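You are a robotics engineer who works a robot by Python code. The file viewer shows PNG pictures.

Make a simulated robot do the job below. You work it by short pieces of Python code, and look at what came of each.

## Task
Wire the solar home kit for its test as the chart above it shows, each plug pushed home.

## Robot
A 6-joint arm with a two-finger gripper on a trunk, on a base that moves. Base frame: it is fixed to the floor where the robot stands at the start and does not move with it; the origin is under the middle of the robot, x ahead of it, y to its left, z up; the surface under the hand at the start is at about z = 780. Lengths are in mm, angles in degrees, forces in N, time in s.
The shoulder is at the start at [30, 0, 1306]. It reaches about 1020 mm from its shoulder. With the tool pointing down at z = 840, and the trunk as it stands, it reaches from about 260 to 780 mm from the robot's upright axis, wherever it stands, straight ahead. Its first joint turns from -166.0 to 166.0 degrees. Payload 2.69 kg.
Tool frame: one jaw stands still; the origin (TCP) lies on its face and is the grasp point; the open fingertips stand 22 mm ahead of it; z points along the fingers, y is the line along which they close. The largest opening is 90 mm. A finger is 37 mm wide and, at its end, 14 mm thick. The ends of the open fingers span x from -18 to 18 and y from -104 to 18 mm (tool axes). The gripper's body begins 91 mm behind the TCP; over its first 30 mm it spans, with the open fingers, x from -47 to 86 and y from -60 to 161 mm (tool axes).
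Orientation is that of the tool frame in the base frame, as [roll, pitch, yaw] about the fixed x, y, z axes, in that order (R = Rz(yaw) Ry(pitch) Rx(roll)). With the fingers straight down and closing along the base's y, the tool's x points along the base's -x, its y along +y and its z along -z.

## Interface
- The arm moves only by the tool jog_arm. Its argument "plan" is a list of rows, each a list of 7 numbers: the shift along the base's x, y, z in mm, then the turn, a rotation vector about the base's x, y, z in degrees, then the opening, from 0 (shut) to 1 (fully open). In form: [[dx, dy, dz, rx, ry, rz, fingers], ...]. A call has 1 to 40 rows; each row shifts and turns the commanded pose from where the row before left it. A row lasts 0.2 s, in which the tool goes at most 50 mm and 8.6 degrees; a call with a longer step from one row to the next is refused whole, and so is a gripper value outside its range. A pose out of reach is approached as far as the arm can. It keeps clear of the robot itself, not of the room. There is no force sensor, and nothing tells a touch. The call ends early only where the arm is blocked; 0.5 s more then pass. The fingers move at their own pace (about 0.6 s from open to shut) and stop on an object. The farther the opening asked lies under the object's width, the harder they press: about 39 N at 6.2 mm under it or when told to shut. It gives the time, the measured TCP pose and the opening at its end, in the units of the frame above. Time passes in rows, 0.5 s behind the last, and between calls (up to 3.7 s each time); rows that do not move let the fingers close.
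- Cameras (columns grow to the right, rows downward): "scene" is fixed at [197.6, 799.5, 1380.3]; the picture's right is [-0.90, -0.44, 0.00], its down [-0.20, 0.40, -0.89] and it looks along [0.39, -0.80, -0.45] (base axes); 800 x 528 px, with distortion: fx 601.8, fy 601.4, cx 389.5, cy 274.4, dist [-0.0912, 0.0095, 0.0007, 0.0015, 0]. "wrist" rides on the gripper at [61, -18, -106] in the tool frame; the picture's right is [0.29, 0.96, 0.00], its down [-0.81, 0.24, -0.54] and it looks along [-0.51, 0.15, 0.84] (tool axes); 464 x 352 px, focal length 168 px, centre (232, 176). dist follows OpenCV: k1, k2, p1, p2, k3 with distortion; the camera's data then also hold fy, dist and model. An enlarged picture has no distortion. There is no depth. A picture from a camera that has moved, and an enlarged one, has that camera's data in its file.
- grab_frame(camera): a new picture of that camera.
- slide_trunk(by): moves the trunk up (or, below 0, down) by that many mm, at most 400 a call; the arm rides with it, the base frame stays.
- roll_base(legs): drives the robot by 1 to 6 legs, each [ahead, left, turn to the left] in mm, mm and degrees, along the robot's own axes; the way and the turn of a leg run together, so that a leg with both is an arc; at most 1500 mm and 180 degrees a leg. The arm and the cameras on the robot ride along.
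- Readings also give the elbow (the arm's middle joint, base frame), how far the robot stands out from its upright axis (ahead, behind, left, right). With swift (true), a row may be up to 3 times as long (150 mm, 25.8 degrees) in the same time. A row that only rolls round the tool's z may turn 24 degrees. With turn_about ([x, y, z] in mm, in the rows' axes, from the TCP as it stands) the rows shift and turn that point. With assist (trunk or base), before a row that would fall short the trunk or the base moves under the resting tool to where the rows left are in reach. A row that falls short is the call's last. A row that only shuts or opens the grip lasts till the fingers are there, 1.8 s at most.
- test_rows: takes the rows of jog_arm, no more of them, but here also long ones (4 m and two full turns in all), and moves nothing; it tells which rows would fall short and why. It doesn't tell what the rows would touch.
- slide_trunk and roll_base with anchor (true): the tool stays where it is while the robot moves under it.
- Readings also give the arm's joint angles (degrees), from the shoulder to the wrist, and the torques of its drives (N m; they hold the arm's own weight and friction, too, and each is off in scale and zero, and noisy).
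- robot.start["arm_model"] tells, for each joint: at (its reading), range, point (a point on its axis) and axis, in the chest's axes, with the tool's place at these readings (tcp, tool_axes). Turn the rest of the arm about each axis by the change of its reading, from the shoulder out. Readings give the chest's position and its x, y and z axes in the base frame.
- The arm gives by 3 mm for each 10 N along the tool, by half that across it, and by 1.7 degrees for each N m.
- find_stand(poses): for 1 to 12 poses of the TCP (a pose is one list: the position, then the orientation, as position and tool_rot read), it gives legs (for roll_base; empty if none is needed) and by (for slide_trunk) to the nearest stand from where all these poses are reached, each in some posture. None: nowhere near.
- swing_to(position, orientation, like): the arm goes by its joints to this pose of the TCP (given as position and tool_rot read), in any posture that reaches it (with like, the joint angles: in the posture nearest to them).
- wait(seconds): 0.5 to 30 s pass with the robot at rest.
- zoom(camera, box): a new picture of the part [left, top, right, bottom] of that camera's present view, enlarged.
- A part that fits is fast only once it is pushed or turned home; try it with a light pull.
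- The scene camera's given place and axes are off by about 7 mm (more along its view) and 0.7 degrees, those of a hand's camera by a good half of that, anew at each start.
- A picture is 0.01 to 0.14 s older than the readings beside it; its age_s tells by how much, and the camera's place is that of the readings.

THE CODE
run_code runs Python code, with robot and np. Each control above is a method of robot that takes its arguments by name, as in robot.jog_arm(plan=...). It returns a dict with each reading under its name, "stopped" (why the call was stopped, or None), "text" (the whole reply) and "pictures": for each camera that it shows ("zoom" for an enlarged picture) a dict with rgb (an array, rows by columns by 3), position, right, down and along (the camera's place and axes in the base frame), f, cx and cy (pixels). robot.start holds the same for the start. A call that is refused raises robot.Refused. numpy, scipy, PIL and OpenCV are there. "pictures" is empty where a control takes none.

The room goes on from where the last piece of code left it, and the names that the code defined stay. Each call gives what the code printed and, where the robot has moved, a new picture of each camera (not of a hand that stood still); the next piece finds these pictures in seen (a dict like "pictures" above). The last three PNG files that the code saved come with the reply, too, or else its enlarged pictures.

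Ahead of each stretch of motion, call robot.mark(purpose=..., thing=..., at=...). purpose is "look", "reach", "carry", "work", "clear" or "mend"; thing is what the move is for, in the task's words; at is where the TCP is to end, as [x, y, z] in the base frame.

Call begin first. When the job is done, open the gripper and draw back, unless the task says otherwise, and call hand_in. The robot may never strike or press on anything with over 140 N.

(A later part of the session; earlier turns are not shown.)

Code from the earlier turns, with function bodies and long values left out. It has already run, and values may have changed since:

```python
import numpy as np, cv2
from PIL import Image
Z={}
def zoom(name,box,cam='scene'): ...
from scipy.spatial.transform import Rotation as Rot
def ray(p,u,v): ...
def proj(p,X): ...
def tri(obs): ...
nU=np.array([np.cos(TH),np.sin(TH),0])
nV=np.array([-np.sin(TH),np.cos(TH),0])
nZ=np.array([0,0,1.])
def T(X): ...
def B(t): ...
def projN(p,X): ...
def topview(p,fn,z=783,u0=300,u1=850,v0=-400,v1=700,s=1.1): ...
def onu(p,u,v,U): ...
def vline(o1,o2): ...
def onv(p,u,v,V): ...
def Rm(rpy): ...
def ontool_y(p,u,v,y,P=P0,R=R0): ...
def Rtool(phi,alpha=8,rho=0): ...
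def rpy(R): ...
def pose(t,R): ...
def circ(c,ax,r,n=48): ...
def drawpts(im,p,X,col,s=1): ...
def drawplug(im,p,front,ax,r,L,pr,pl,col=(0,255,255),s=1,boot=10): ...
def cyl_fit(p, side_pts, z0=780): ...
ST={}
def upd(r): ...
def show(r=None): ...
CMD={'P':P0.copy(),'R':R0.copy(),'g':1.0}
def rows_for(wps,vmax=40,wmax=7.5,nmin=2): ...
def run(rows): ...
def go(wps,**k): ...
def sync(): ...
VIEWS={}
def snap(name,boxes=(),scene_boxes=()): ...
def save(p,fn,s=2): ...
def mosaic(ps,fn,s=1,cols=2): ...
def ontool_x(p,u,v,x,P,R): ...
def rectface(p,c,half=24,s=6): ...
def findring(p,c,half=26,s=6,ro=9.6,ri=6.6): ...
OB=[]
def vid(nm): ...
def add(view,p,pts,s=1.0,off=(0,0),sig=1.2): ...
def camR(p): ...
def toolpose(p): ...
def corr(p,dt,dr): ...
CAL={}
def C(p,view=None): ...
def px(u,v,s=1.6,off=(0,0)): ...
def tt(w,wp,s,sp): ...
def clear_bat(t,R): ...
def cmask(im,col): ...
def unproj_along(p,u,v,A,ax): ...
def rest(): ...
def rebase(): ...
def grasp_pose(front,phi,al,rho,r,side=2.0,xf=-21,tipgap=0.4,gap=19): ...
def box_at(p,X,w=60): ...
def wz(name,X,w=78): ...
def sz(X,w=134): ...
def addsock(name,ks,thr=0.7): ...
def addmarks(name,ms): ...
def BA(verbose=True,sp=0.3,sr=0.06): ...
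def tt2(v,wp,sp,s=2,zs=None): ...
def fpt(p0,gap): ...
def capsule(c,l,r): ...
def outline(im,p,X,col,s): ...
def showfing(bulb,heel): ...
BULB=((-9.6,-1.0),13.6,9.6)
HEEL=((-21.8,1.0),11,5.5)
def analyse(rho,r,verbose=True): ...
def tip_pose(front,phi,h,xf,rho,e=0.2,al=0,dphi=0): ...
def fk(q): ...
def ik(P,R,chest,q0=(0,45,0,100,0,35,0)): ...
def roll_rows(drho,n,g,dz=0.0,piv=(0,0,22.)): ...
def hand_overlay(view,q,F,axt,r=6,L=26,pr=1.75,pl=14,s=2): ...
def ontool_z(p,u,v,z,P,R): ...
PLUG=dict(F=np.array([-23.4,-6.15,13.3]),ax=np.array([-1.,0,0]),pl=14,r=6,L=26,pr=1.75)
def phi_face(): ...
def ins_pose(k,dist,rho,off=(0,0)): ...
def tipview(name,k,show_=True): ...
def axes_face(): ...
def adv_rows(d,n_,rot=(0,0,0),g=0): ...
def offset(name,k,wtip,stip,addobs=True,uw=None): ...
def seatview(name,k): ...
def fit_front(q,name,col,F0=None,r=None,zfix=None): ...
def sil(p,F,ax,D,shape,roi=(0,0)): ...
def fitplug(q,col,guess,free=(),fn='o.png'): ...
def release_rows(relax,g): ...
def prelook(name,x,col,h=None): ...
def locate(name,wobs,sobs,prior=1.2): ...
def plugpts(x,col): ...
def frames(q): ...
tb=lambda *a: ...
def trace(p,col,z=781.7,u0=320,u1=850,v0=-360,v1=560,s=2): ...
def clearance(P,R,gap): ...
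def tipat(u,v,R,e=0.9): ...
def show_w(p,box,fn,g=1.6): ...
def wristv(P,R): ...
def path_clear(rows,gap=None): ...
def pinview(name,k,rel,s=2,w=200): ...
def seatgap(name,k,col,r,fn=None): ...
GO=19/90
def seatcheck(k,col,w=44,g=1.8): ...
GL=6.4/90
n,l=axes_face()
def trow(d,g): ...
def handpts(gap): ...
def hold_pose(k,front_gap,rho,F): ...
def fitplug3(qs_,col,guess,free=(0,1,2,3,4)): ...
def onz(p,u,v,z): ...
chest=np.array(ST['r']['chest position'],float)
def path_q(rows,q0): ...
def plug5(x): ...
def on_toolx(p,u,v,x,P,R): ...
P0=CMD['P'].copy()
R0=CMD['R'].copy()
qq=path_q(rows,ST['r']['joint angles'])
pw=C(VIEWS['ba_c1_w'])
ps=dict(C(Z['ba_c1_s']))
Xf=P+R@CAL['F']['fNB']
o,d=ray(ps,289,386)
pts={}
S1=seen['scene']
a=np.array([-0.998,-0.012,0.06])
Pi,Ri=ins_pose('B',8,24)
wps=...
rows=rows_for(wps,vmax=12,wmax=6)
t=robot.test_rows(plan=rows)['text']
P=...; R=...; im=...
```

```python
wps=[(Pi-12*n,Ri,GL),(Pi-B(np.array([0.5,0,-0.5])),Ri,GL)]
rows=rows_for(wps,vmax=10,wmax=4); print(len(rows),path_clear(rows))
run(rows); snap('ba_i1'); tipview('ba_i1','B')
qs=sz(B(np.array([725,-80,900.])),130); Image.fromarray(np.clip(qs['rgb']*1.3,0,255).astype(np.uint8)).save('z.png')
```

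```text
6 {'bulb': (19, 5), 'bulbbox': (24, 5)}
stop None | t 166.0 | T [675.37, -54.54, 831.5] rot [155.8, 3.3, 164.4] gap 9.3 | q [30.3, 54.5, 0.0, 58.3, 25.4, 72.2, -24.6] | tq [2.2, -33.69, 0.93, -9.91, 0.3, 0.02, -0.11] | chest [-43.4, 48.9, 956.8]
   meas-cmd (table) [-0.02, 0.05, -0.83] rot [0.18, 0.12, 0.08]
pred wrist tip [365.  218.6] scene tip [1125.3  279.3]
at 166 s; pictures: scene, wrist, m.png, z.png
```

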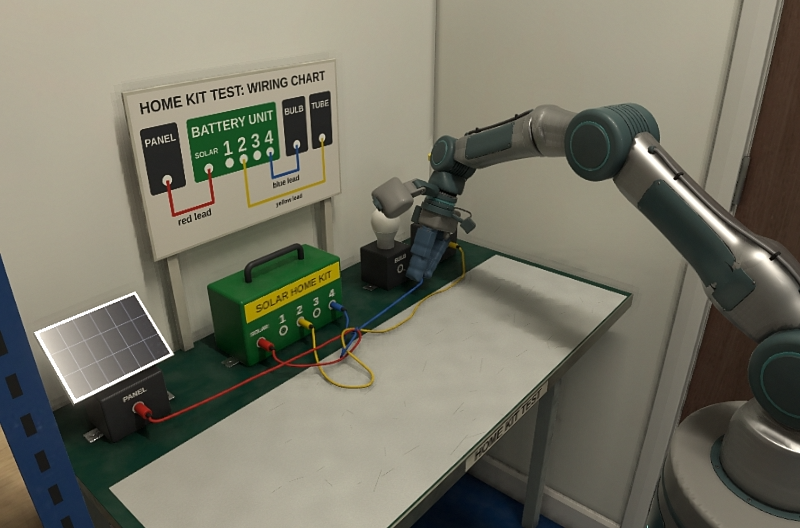

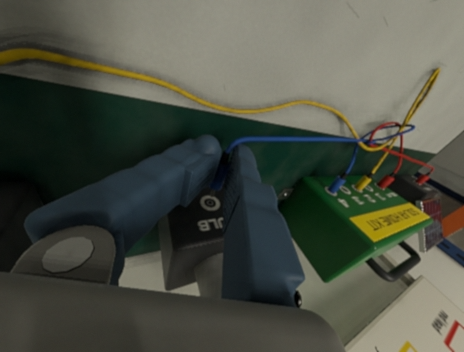

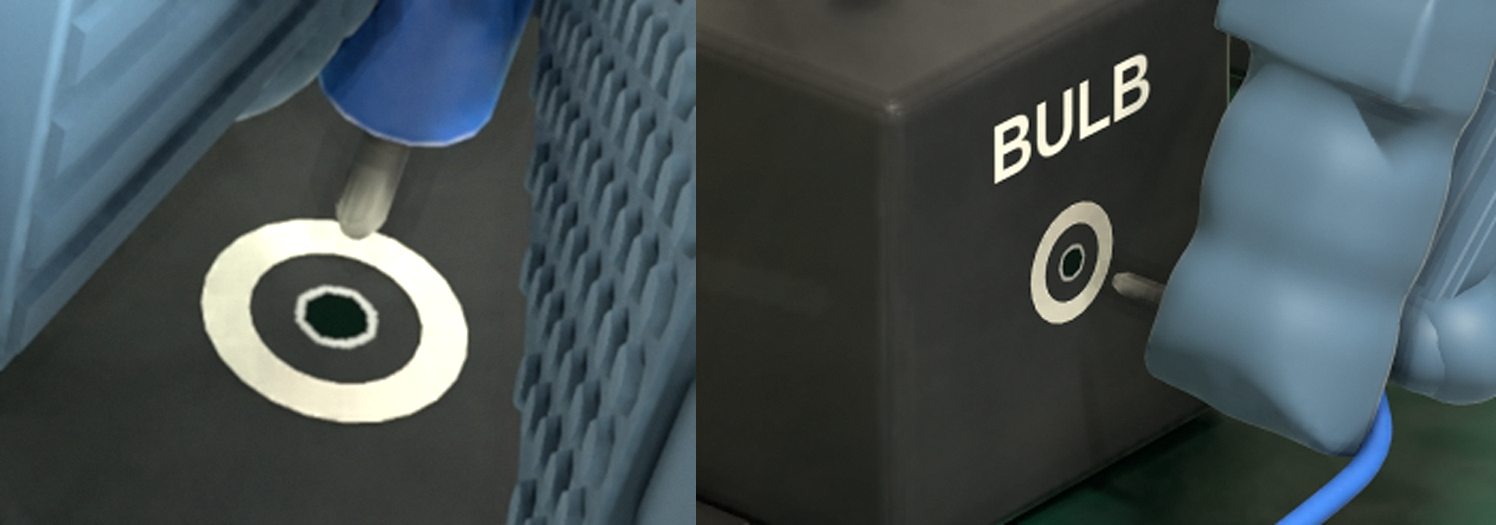

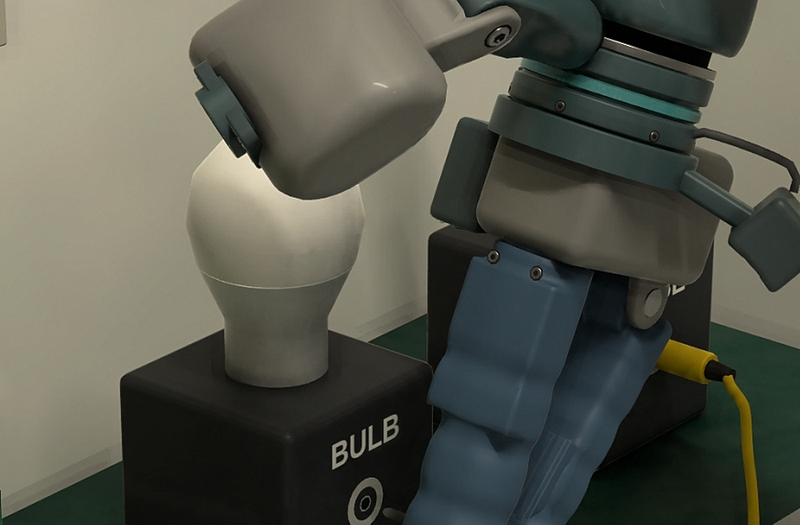

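```python
o=offset('ba_i1','B',(361,216),(1125,283))
P,R=toolpose(VIEWS['ba_i1']); print('clearance at home',clearance(P+23.5*n,R,9))
S=B(CAL['X']['sB']); qs=sz(S-14*n,14); p=dict(C(qs)); so=[o_ for o_ in OB if o_[0]=='scene' and o_[2]=='sB'][0]; o_,d_=ray(C(so[1]),*so[3]); p['position']=p['position']+(S-o_)-d_*((S-o_)@d_)
im=np.clip(qs['rgb']*2.2,0,255).astype(np.uint8); E=S+o[0]*n+o[1]*l+o[2]*nZ; side=np.cross(E-p['position'],n); side/=np.linalg.norm(side)
for sg in(-1,1): drawpts(im,p,[E+sg*1.7*side,E+sg*1.7*side-14*n],(255,0,255))
drawpts(im,p,circ(S,n,9.6),(255,0,0)); Image.fromarray(im).save('z.png')
pinview('ba_i1','B',o)
```

```text
ring [336.0, 316.2] 0.87 cam shift [0.17, -0.14, 0.11]
tip centre - socket, by model depth [-10.16, -0.72, 0.15]
tip centre - socket, triangulated [-9.9, -0.52, -0.37] [0.2 0.2] in tool [-36.46, -6.68, 13.31]
pin direction (yaw, pitch) [ 0.1 -0.2]
clearance at home {'bulbbox': 1, 'tubebox': 42, 'bulb': 0, 'tube': 41}
at 166 s; pictures: z.png, m.png
```

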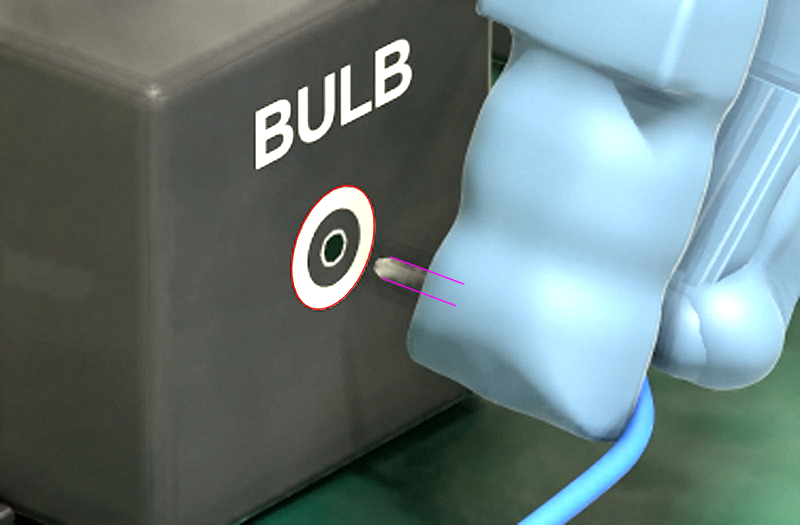

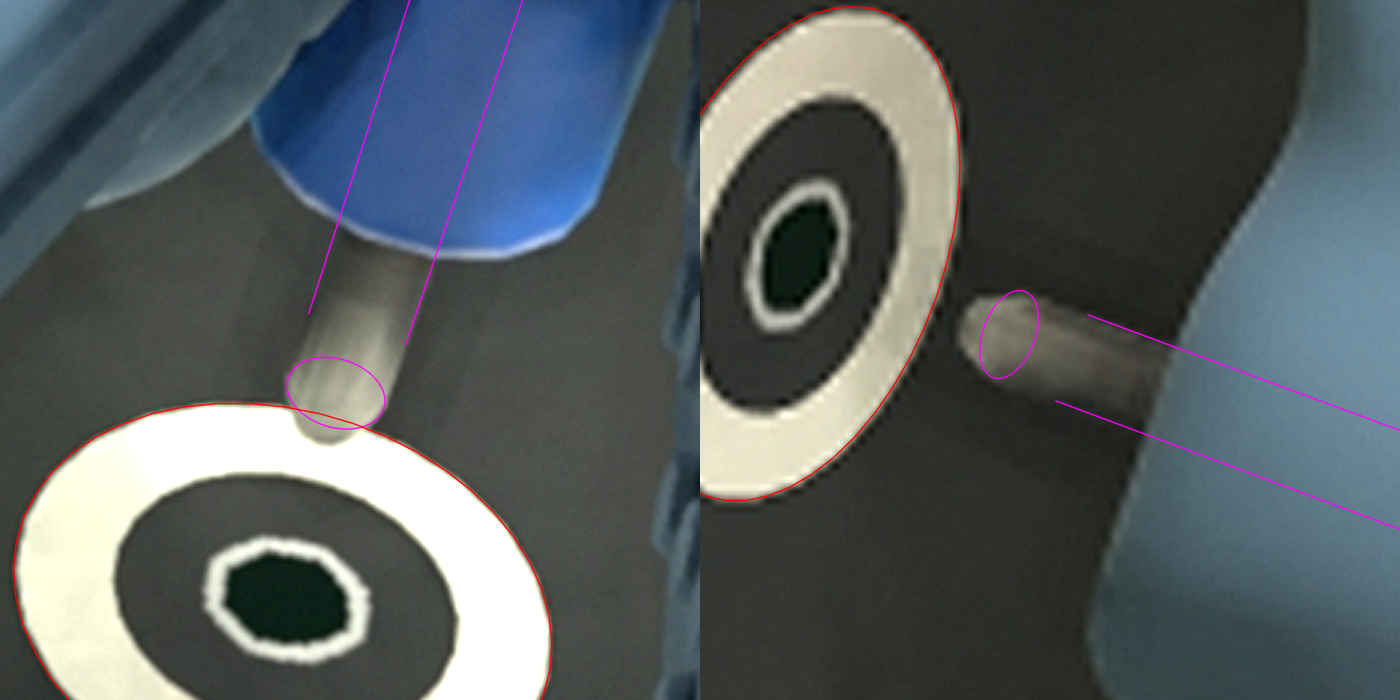

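```python
PLUG['F']=np.array([-24.2,-6.4,12.4])
for rho in (24,27,30,33,36):
    Pp,Rp=ins_pose('B',-14,rho); H=handpts(9.3); X=Pp+H@Rp.T; t=np.stack([X@nU,X@nV,X[:,2]],1)
    db=np.linalg.norm(t-[762,-56,920],axis=1)-30; i=db.argmin()
    dx=np.linalg.norm(np.maximum(np.maximum(np.array((722.7,-95,700))-t,t-np.array((802,-17,862))),0),axis=1); j=dx.argmin()
    print(rho,clearance(Pp,Rp,9.3),'bulb',round(db[i],1),np.round(H[i]),'box',round(dx[j],1),np.round(H[j],1),'lowest',round(X[:,2].min(),1),ik(Pp,Rp,chest,ST['r']['joint angles'])[0])
print(BULB,HEEL)
```

```text
24 {'bulbbox': 2, 'tubebox': 43, 'bulb': 1, 'tube': 43} bulb 1.6 [-47.  15. -88.] box 1.7 [-23.  -17.8   3.5] lowest 810.3 [ 30.  60.  48.  25.  76. -22.]
27 {'bulbbox': 2, 'tubebox': 37, 'bulb': 4, 'tube': 33} bulb 5.4 [-47.  15. -88.] box 1.7 [-23.  -17.8   3.5] lowest 808.8 [ 31.  61.  47.  28.  78. -23.]
30 {'bulbbox': 2, 'tubebox': 31, 'bulb': 9, 'tube': 26} bulb 9.6 [-47.  15. -88.] box 1.7 [-23.  -17.8   3.5] lowest 807.4 [ 32.  62.  46.  30.  80. -24.]
33 {'bulbbox': 2, 'tubebox': 26, 'bulb': 13, 'tube': 20} bulb 14.0 [-47.  15. -88.] box 1.7 [-23.  -17.8   3.5] lowest 806.1 [ 33.  63.  44.  33.  82. -25.]
36 {'bulbbox': 2, 'tubebox': 22, 'bulb': 18, 'tube': 15} bulb 18.5 [-47.  15. -88.] box 1.7 [-23.  -17.8   3.5] lowest 804.8 [ 34.  65.  43.  35.  83. -26.]
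((-9.6, -1.0), 13.6, 9.6) ((-21.8, 1.0), 11, 5.5)
at 166 s; pictures: none, as the robot has not moved
```

```python
rows=adv_rows((5.8,0.55,0.35),3,rot=(6,0,0),g=GL); print(path_clear(rows)); run(rows); snap('ba_i2'); tipview('ba_i2','B')
P,R=toolpose(VIEWS['ba_i2']); print('lean',np.degrees(np.arcsin(R[:,2]@l)))
```

```text
{'bulbbox': (18, 2), 'bulb': (19, 0), 'tubebox': (38, 2), 'tube': (41, 2)}
stop None | t 167.0 | T [679.53, -55.84, 833.9] rot [150.0, 3.1, 164.0] gap 9.3 | q [31.9, 57.2, 0.0, 54.4, 30.5, 76.4, -26.4] | tq [1.25, -33.74, 0.93, -9.96, 0.47, 0.16, -0.03] | chest [-43.5, 48.8, 956.8]
   meas-cmd (table) [-1.66, -0.45, 1.17] rot [-0.03, 0.22, 0.02]
pred wrist tip [362.3 243.2] scene tip [1113.   274.9]
lean 29.95135100935842
at 167 s; pictures: scene, wrist, m.png
```

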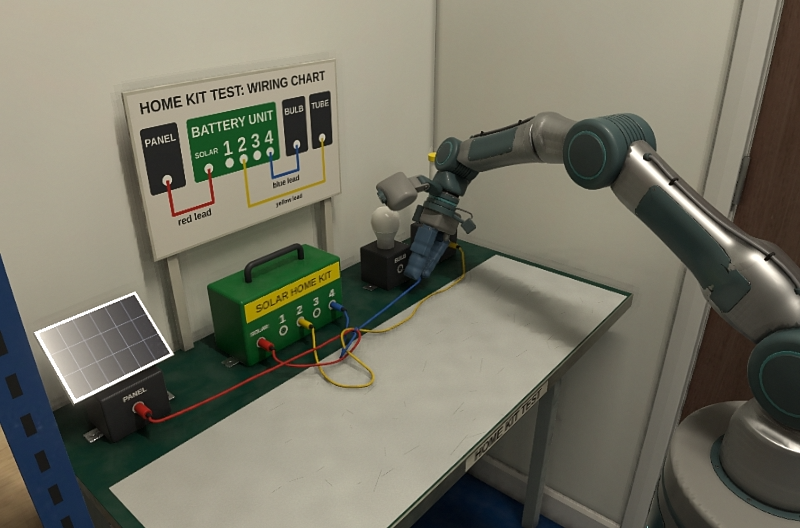

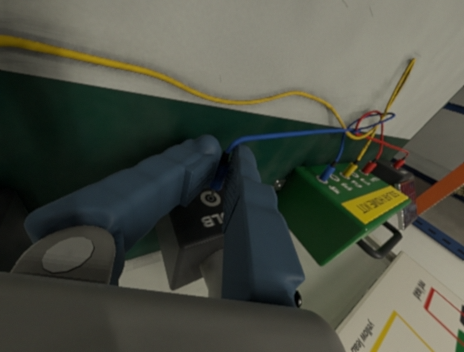

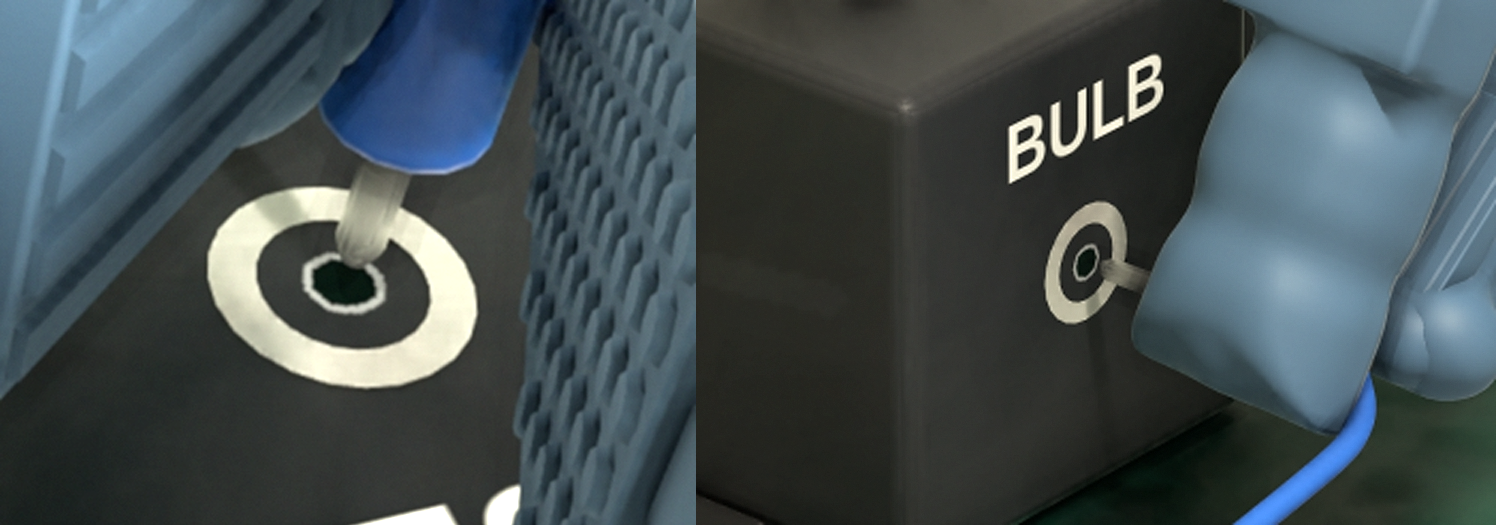

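```python
o=offset('ba_i2','B',(361,244),(1112.5,272)); pinview('ba_i2','B',o)
```

```text
ring [344.0, 281.9] 0.87 cam shift [0.88, 0.23, 1.21]
tip centre - socket, by model depth [-4.21, -0.02, 0.52]
tip centre - socket, triangulated [-4.8, -0.2, 0.29] [0.6 0.6] in tool [-35.97, -6.87, 13.21]
pin direction (yaw, pitch) [ 0.1 -0.2]
at 167 s; pictures: m.png
```

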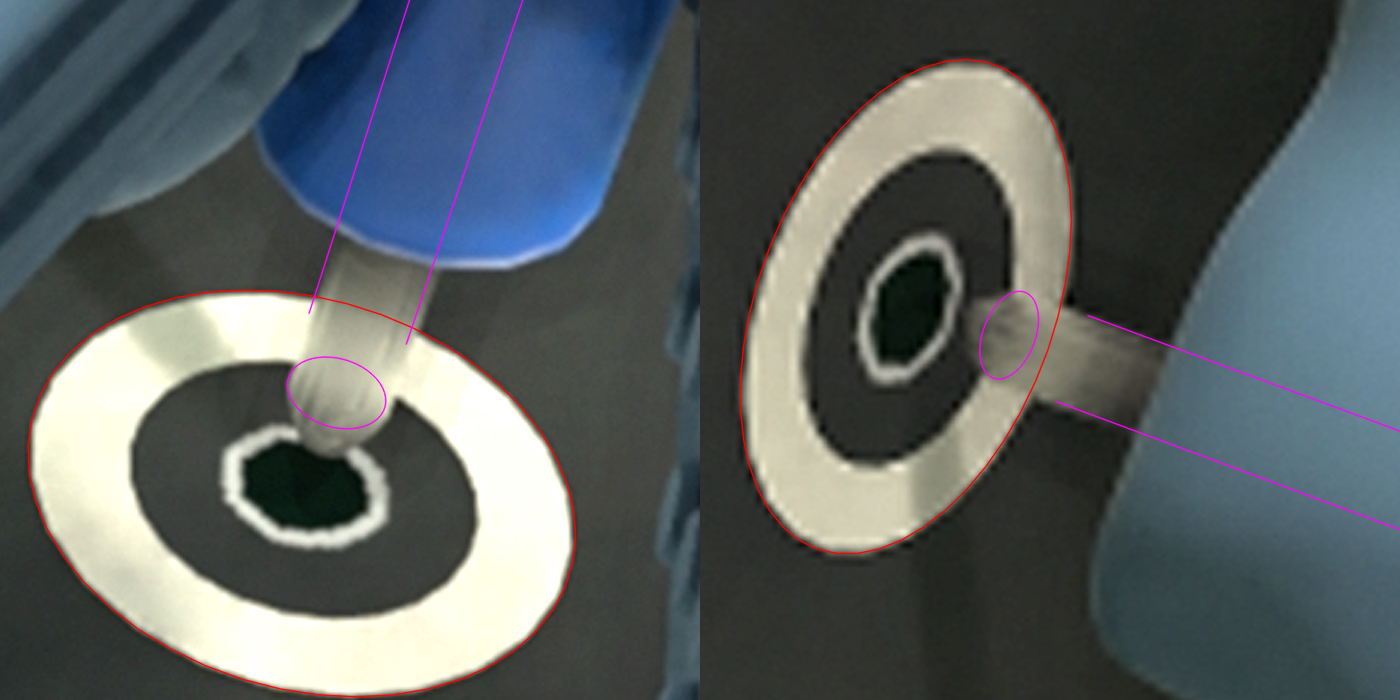

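```python
robot.mark(purpose='work',thing='blue plug into BULB socket',at=[float(x) for x in CMD['P']+17*n])
run(adv_rows((2.6,0.0,-0.3),1,g=GL)+adv_rows((9.6,0,0),4,g=GL)); snap('ba_i3'); seatview('ba_i3','B'); print(fit_front(VIEWS['ba_i3_w'],'ba_i3','b'))
qs=sz(B(np.array([725,-80,900.])),130); Image.fromarray(np.clip(qs['rgb']*1.3,0,255).astype(np.uint8)).save('z.png')
P,R=toolpose(VIEWS['ba_i3']); print(clearance(P,R,9.3))
```

```text
stop None | t 168.2 | T [690.88, -55.8, 832.7] rot [150.0, 2.9, 164.1] gap 8.9 | q [31.7, 59.7, 0.0, 49.5, 30.3, 78.5, -24.9] | tq [0.68, -32.89, 0.76, -11.8, 0.84, -1.09, -0.03] | chest [-44.1, 49.1, 956.8]
   meas-cmd (table) [-2.51, -0.32, 0.27] rot [-0.02, 0.42, 0.12]
model front - socket [-5.86, 0.56, 0.52]
(array([-24.3,  -6.4,  12.4]), 0.09)
{'bulbbox': 8, 'tubebox': 33, 'bulb': 11, 'tube': 31}
at 168 s; pictures: scene, wrist, m.png, z.png
```

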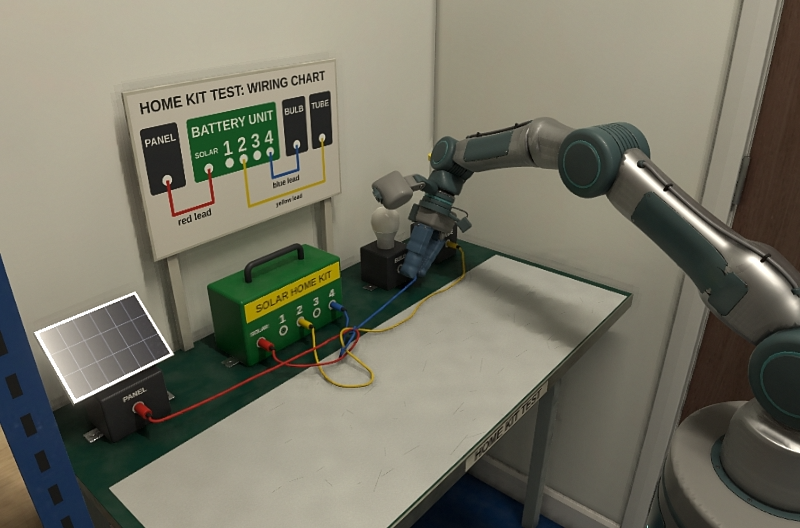

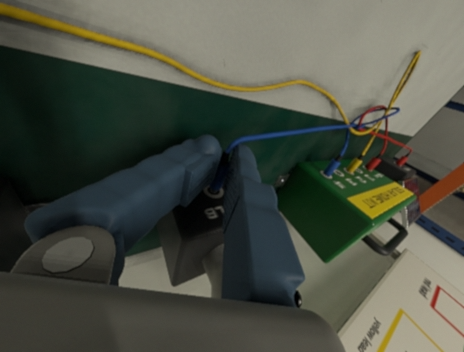

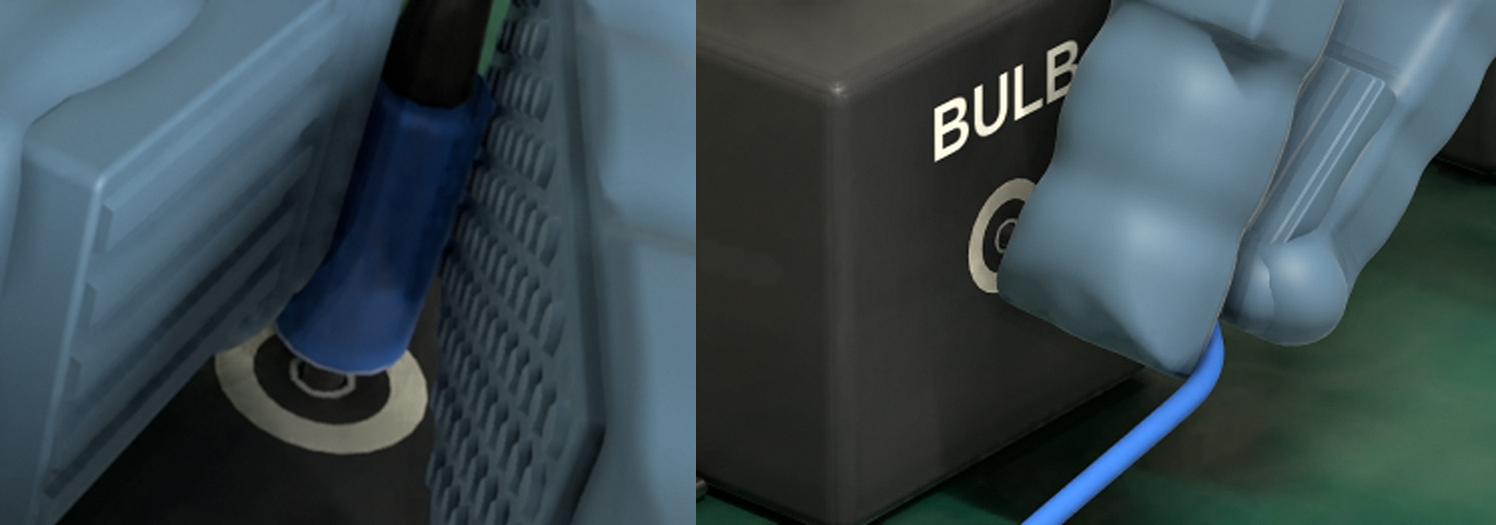

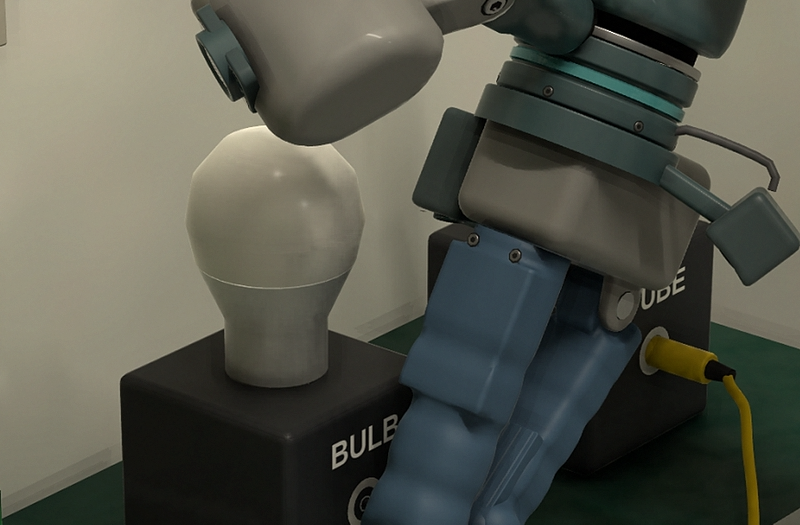

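```python
run(adv_rows((8.6,0,0),4,g=GL)); snap('ba_i4'); seatview('ba_i4','B'); print(fit_front(VIEWS['ba_i4_w'],'ba_i4','b')); seatgap('ba_i4','B','b',5.9)
```

```text
stop None | t 169.3 | T [697.45, -56.06, 832.9] rot [149.9, 2.6, 164.2] gap 8.9 | q [31.5, 61.9, 0.0, 45.4, 30.0, 80.5, -23.7] | tq [1.25, -36.07, 1.15, -14.95, 1.51, -3.93, -0.01] | chest [-45.4, 49.0, 957.0]
   meas-cmd (table) [-4.53, -0.53, 0.47] rot [0.09, 0.72, 0.23]
model front - socket [0.42, 0.2, -1.17]
(array([-24.2,  -6.4,  12.4]), 0.09)
ba_i4 ring outer 8.45 rim 4.9 band 3.6 gap -0.08
at 169 s; pictures: scene, wrist, m.png
```

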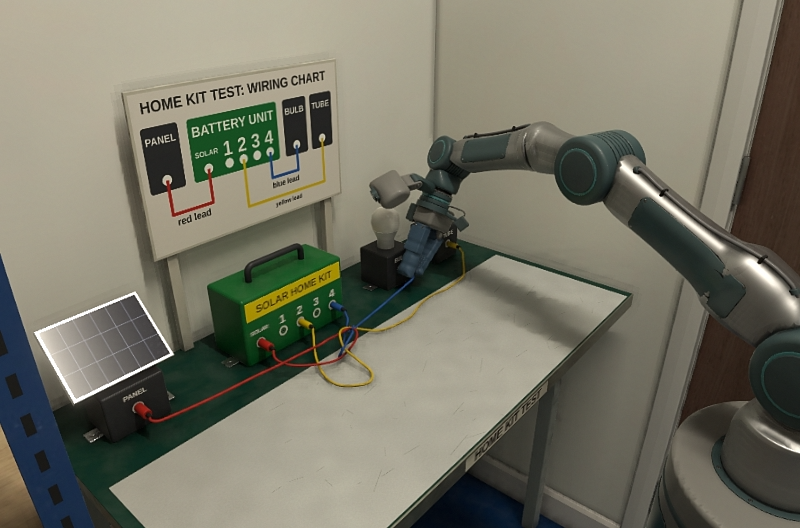

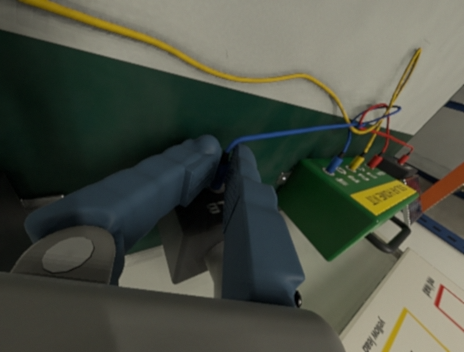

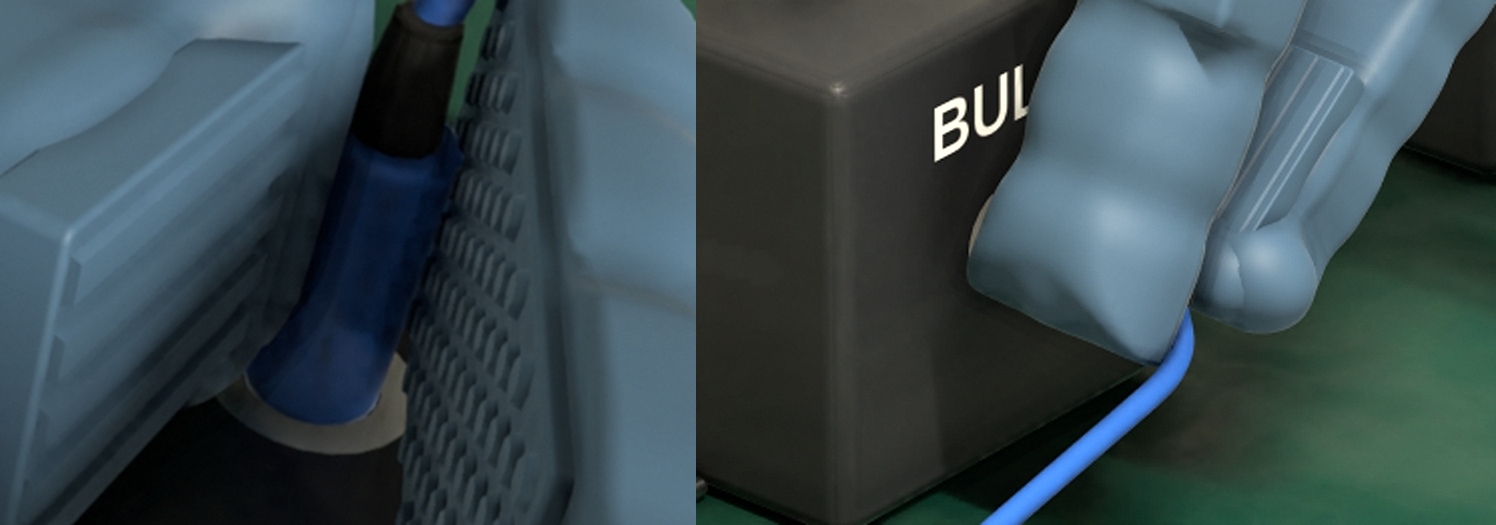

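```python
run(adv_rows((-5.5,0,0),3,g=GL)); snap('ba_i5'); seatview('ba_i5','B'); print(fit_front(VIEWS['ba_i5_w'],'ba_i5','b')); seatgap('ba_i5','B','b',5.9)
```

```text
stop None | t 170.6 | T [697.23, -55.6, 832.6] rot [150.1, 3.1, 163.9] gap 8.9 | q [31.5, 60.4, 0.0, 48.0, 30.2, 78.8, -24.3] | tq [-0.36, -34.44, 1.44, -8.66, 0.87, 1.71, -0.17] | chest [-42.6, 49.2, 957.0]
   meas-cmd (table) [0.74, -0.1, 0.17] rot [-0.13, 0.22, -0.09]
model front - socket [-0.32, -1.42, -0.13]
(array([-24.1,  -6.4,  12.4]), 0.11)
ba_i5 ring outer 9.55 rim 5.6 band 3.85 gap 0.12
at 171 s; pictures: scene, wrist, m.png
```

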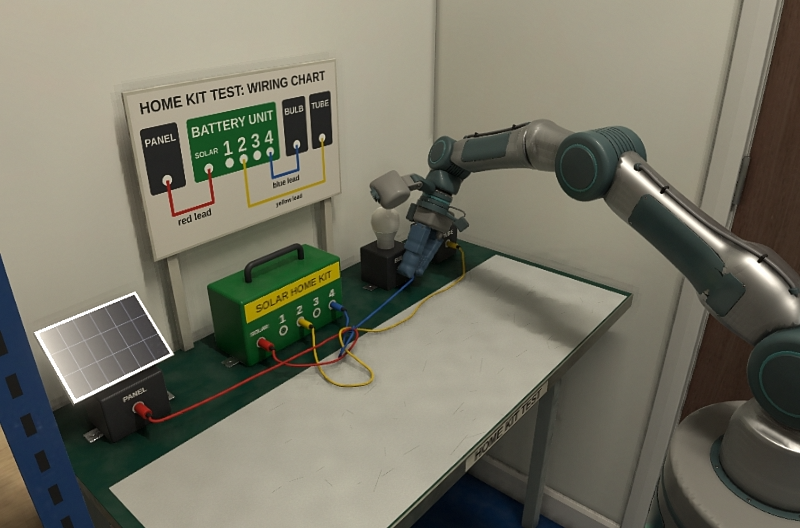

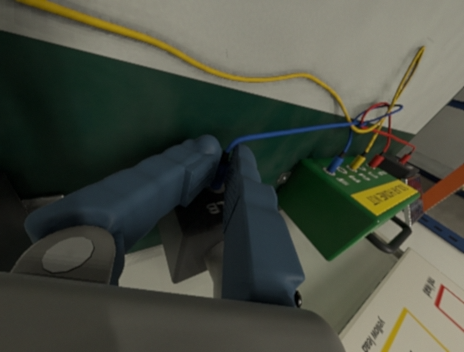

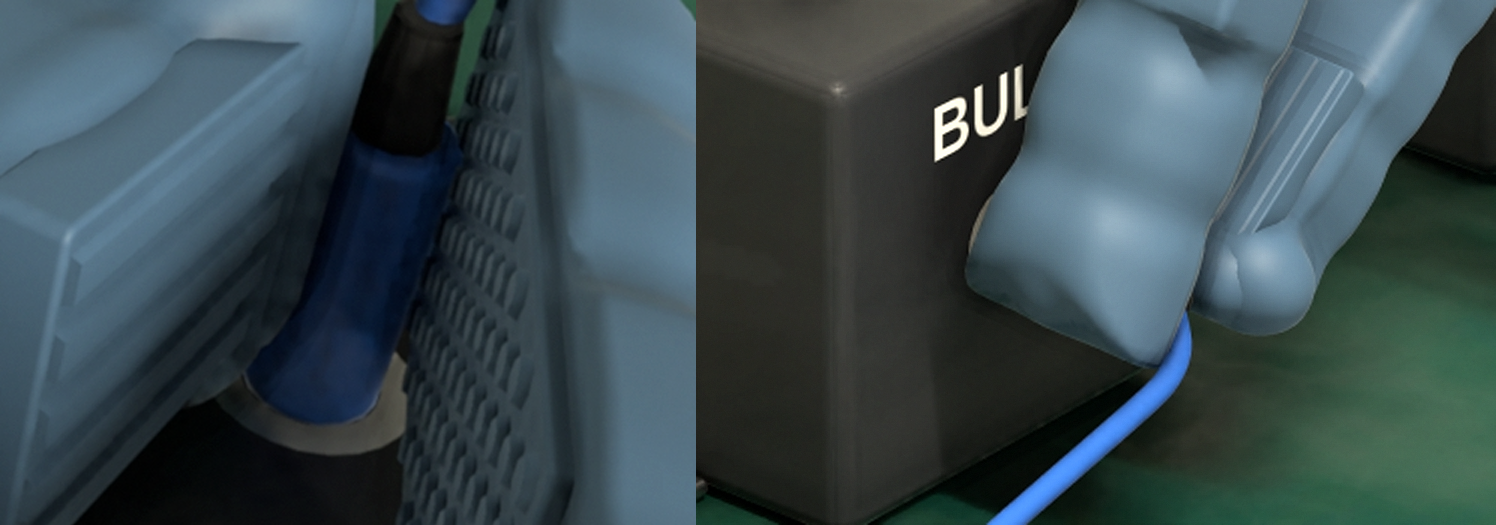

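```python
Pend=B(np.array([520,-40,950.])); Rend=Rtool(0,0,10)
robot.mark(purpose='clear',thing='blue plug in BULB socket',at=[float(x) for x in Pend])
rows=[trow((-1.0,0,0),GL),trow((0,0.6,0),GO),trow((1.0,1.5,-5),GO),trow((5,2.0,-15),GO)]
Psave,Rsave,gsave=CMD['P'].copy(),CMD['R'].copy(),CMD['g']
P1=CMD['P']+sum(np.array(w[:3]) for w in rows); CMD['P']=P1; CMD['g']=GO
r2=rows_for([(P1+B(np.array([-28,-4,22.])),Rsave,GO),(B(np.array([600,-60,915.])),Rtool(0,1,21),GO),(Pend,Rend,1.0)],vmax=32)
for i,w in enumerate(r2): w[6]=GO if i<4 else 1.0
CMD['P']=Psave; CMD['g']=gsave; rows+=r2
print(len(rows),path_clear(rows)); t=robot.test_rows(plan=rows)['text']; print(t[:200])
pc=path_clear(rows)
if t.startswith('every row') and pc.get('tube',(99,))[0]>12 and pc.get('bulb',(99,))[0]>5:
    run(rows)
    ims=[seatcheck(k,c) for k,c in (('P','r'),('S','r'),('2','y'),('T','y'),('4','b'),('B','b'))]
    ims=[cv2.resize(i,(600,394),interpolation=cv2.INTER_AREA) for i in ims]
    Image.fromarray(np.vstack([np.hstack(ims[0::2]),np.hstack(ims[1::2])])).save('m.png')
```

```text
13 {'bulbbox': (2, 0), 'tubebox': (32, 0), 'bulb': (8, 0), 'tube': (27, 0)}
every row is in reach
stop None | t 174.0 | T [518.91, -40.26, 951.1] rot [170.0, -0.2, 165.4] gap 89.9 | q [27.6, 24.5, 0.0, 90.6, 10.7, 67.5, -17.4] | tq [0.9, -23.2, 0.44, -10.1, 0.25, 0.16, -0.13] | chest [-45.6, 50.5, 956.8]
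   meas-cmd (table) [-1.09, -0.26, 1.1] rot [0.0, 0.2, -0.1]
at 174 s; pictures: scene, wrist, m.png
```

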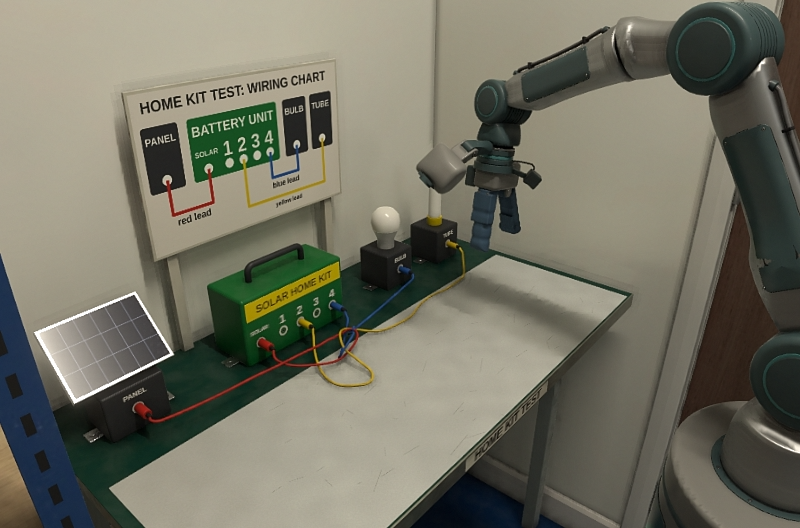

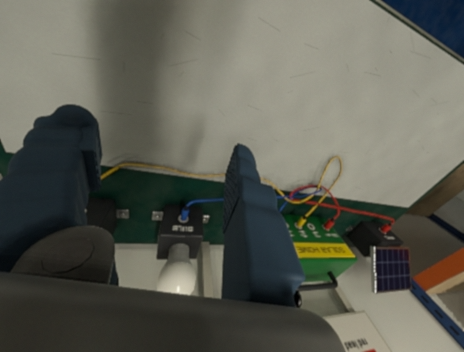

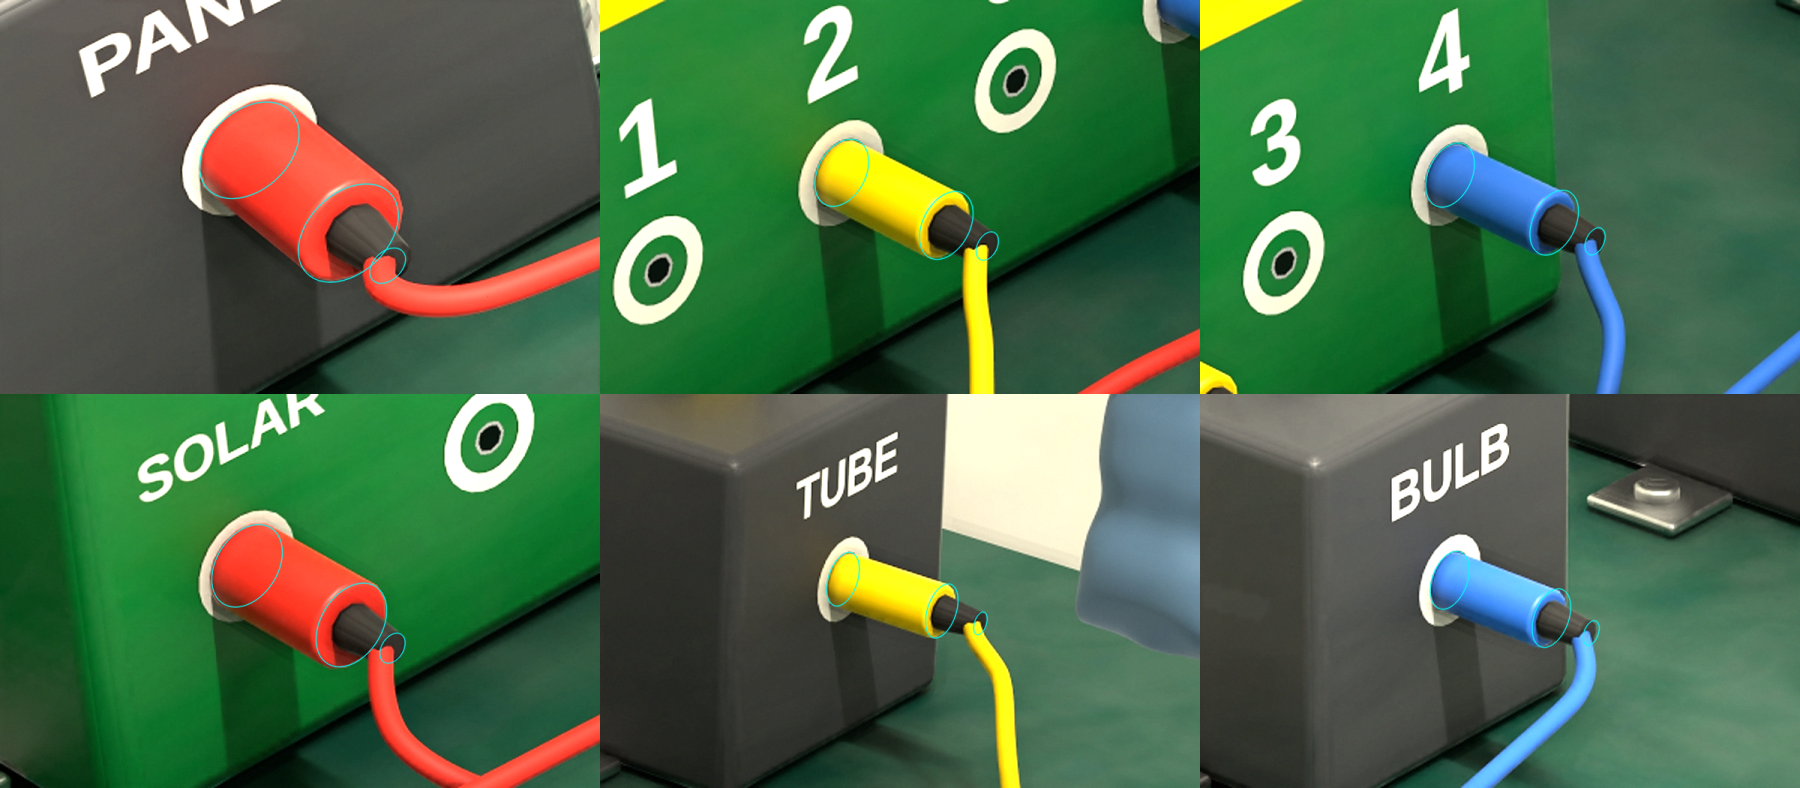

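```python
a=robot.zoom(camera='scene',box=[115,50,355,270])['pictures']['zoom']['rgb']; b=robot.zoom(camera='scene',box=[90,200,490,440])['pictures']['zoom']['rgb']
h=min(a.shape[0],b.shape[0]); Image.fromarray(np.hstack([a[:h],b[:h]])).save('m.png')
s0=robot.start['pictures']['scene']['rgb']; s1=robot.grab_frame(camera='scene')['pictures']['scene']['rgb']
Image.fromarray(np.hstack([s0,((s0.astype(int)+s1)//2).astype(np.uint8)])).save('d.png')
c=sz(B(np.array([640,200,800.])),120); Image.fromarray(np.clip(c['rgb']*1.3,0,255).astype(np.uint8)).save('z.png')
```

```text
at 174 s; pictures: m.png, d.png, z.png
```

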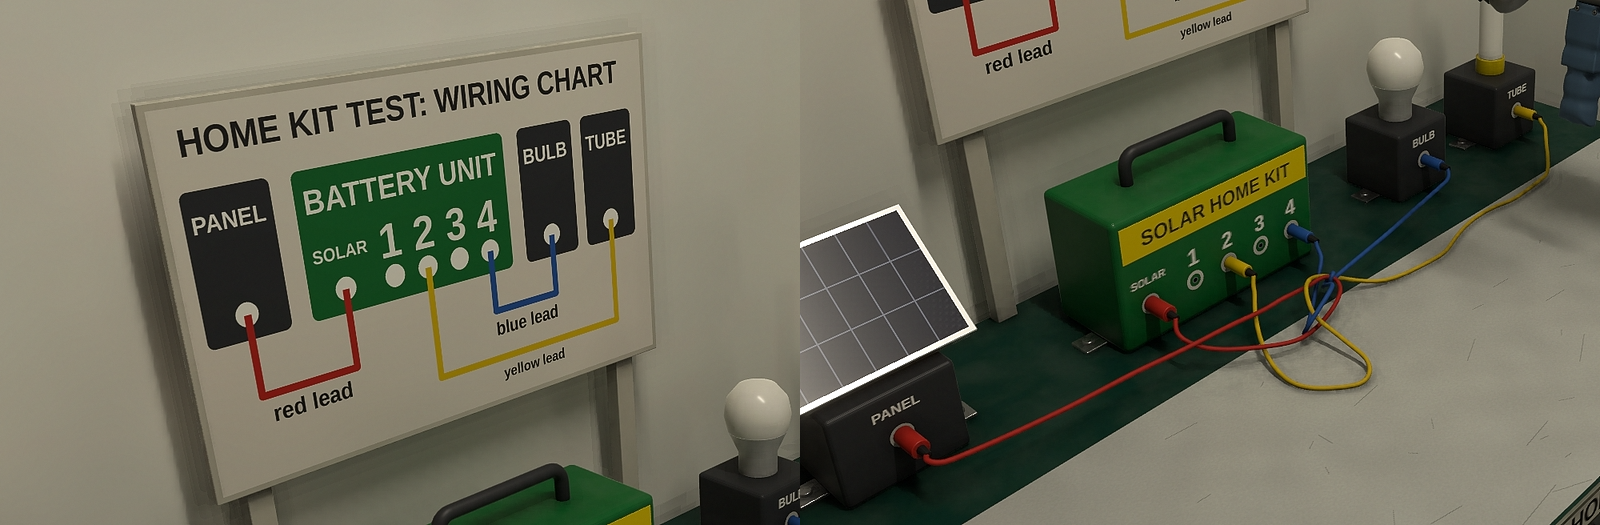

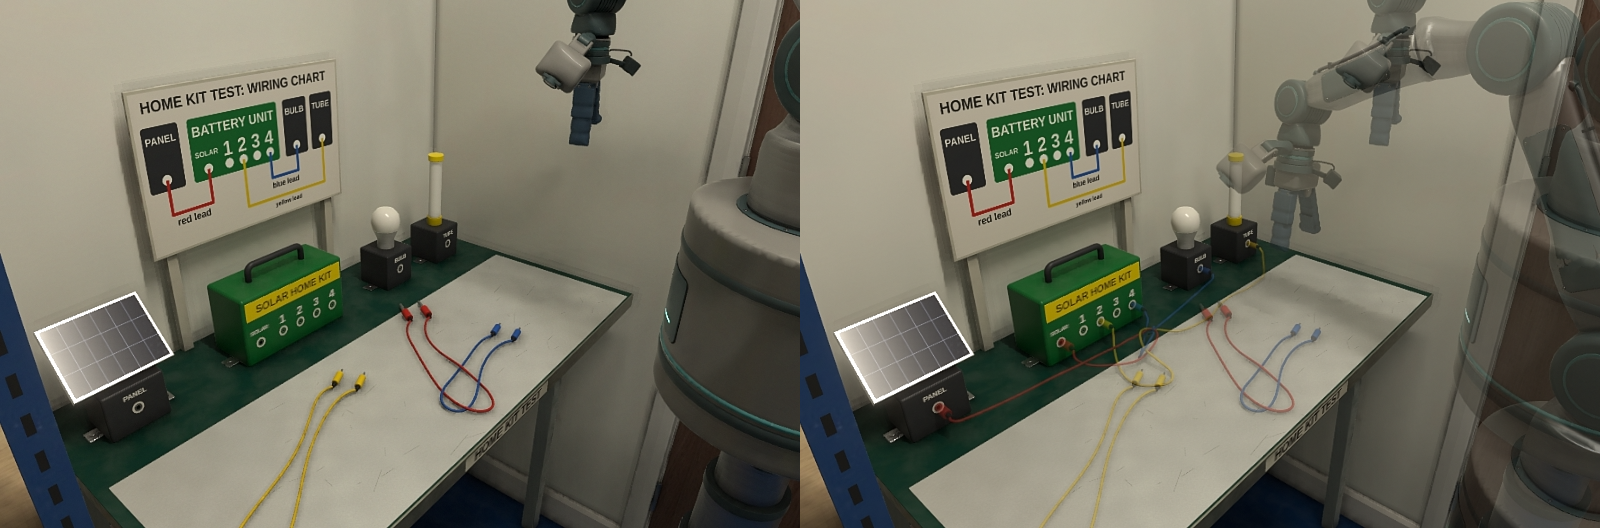

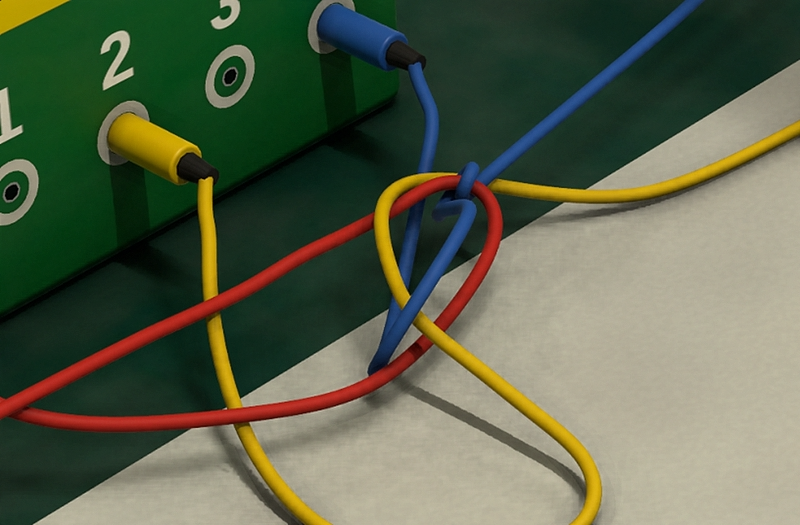

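Request:
hand_in()

```text
Handed in.
```

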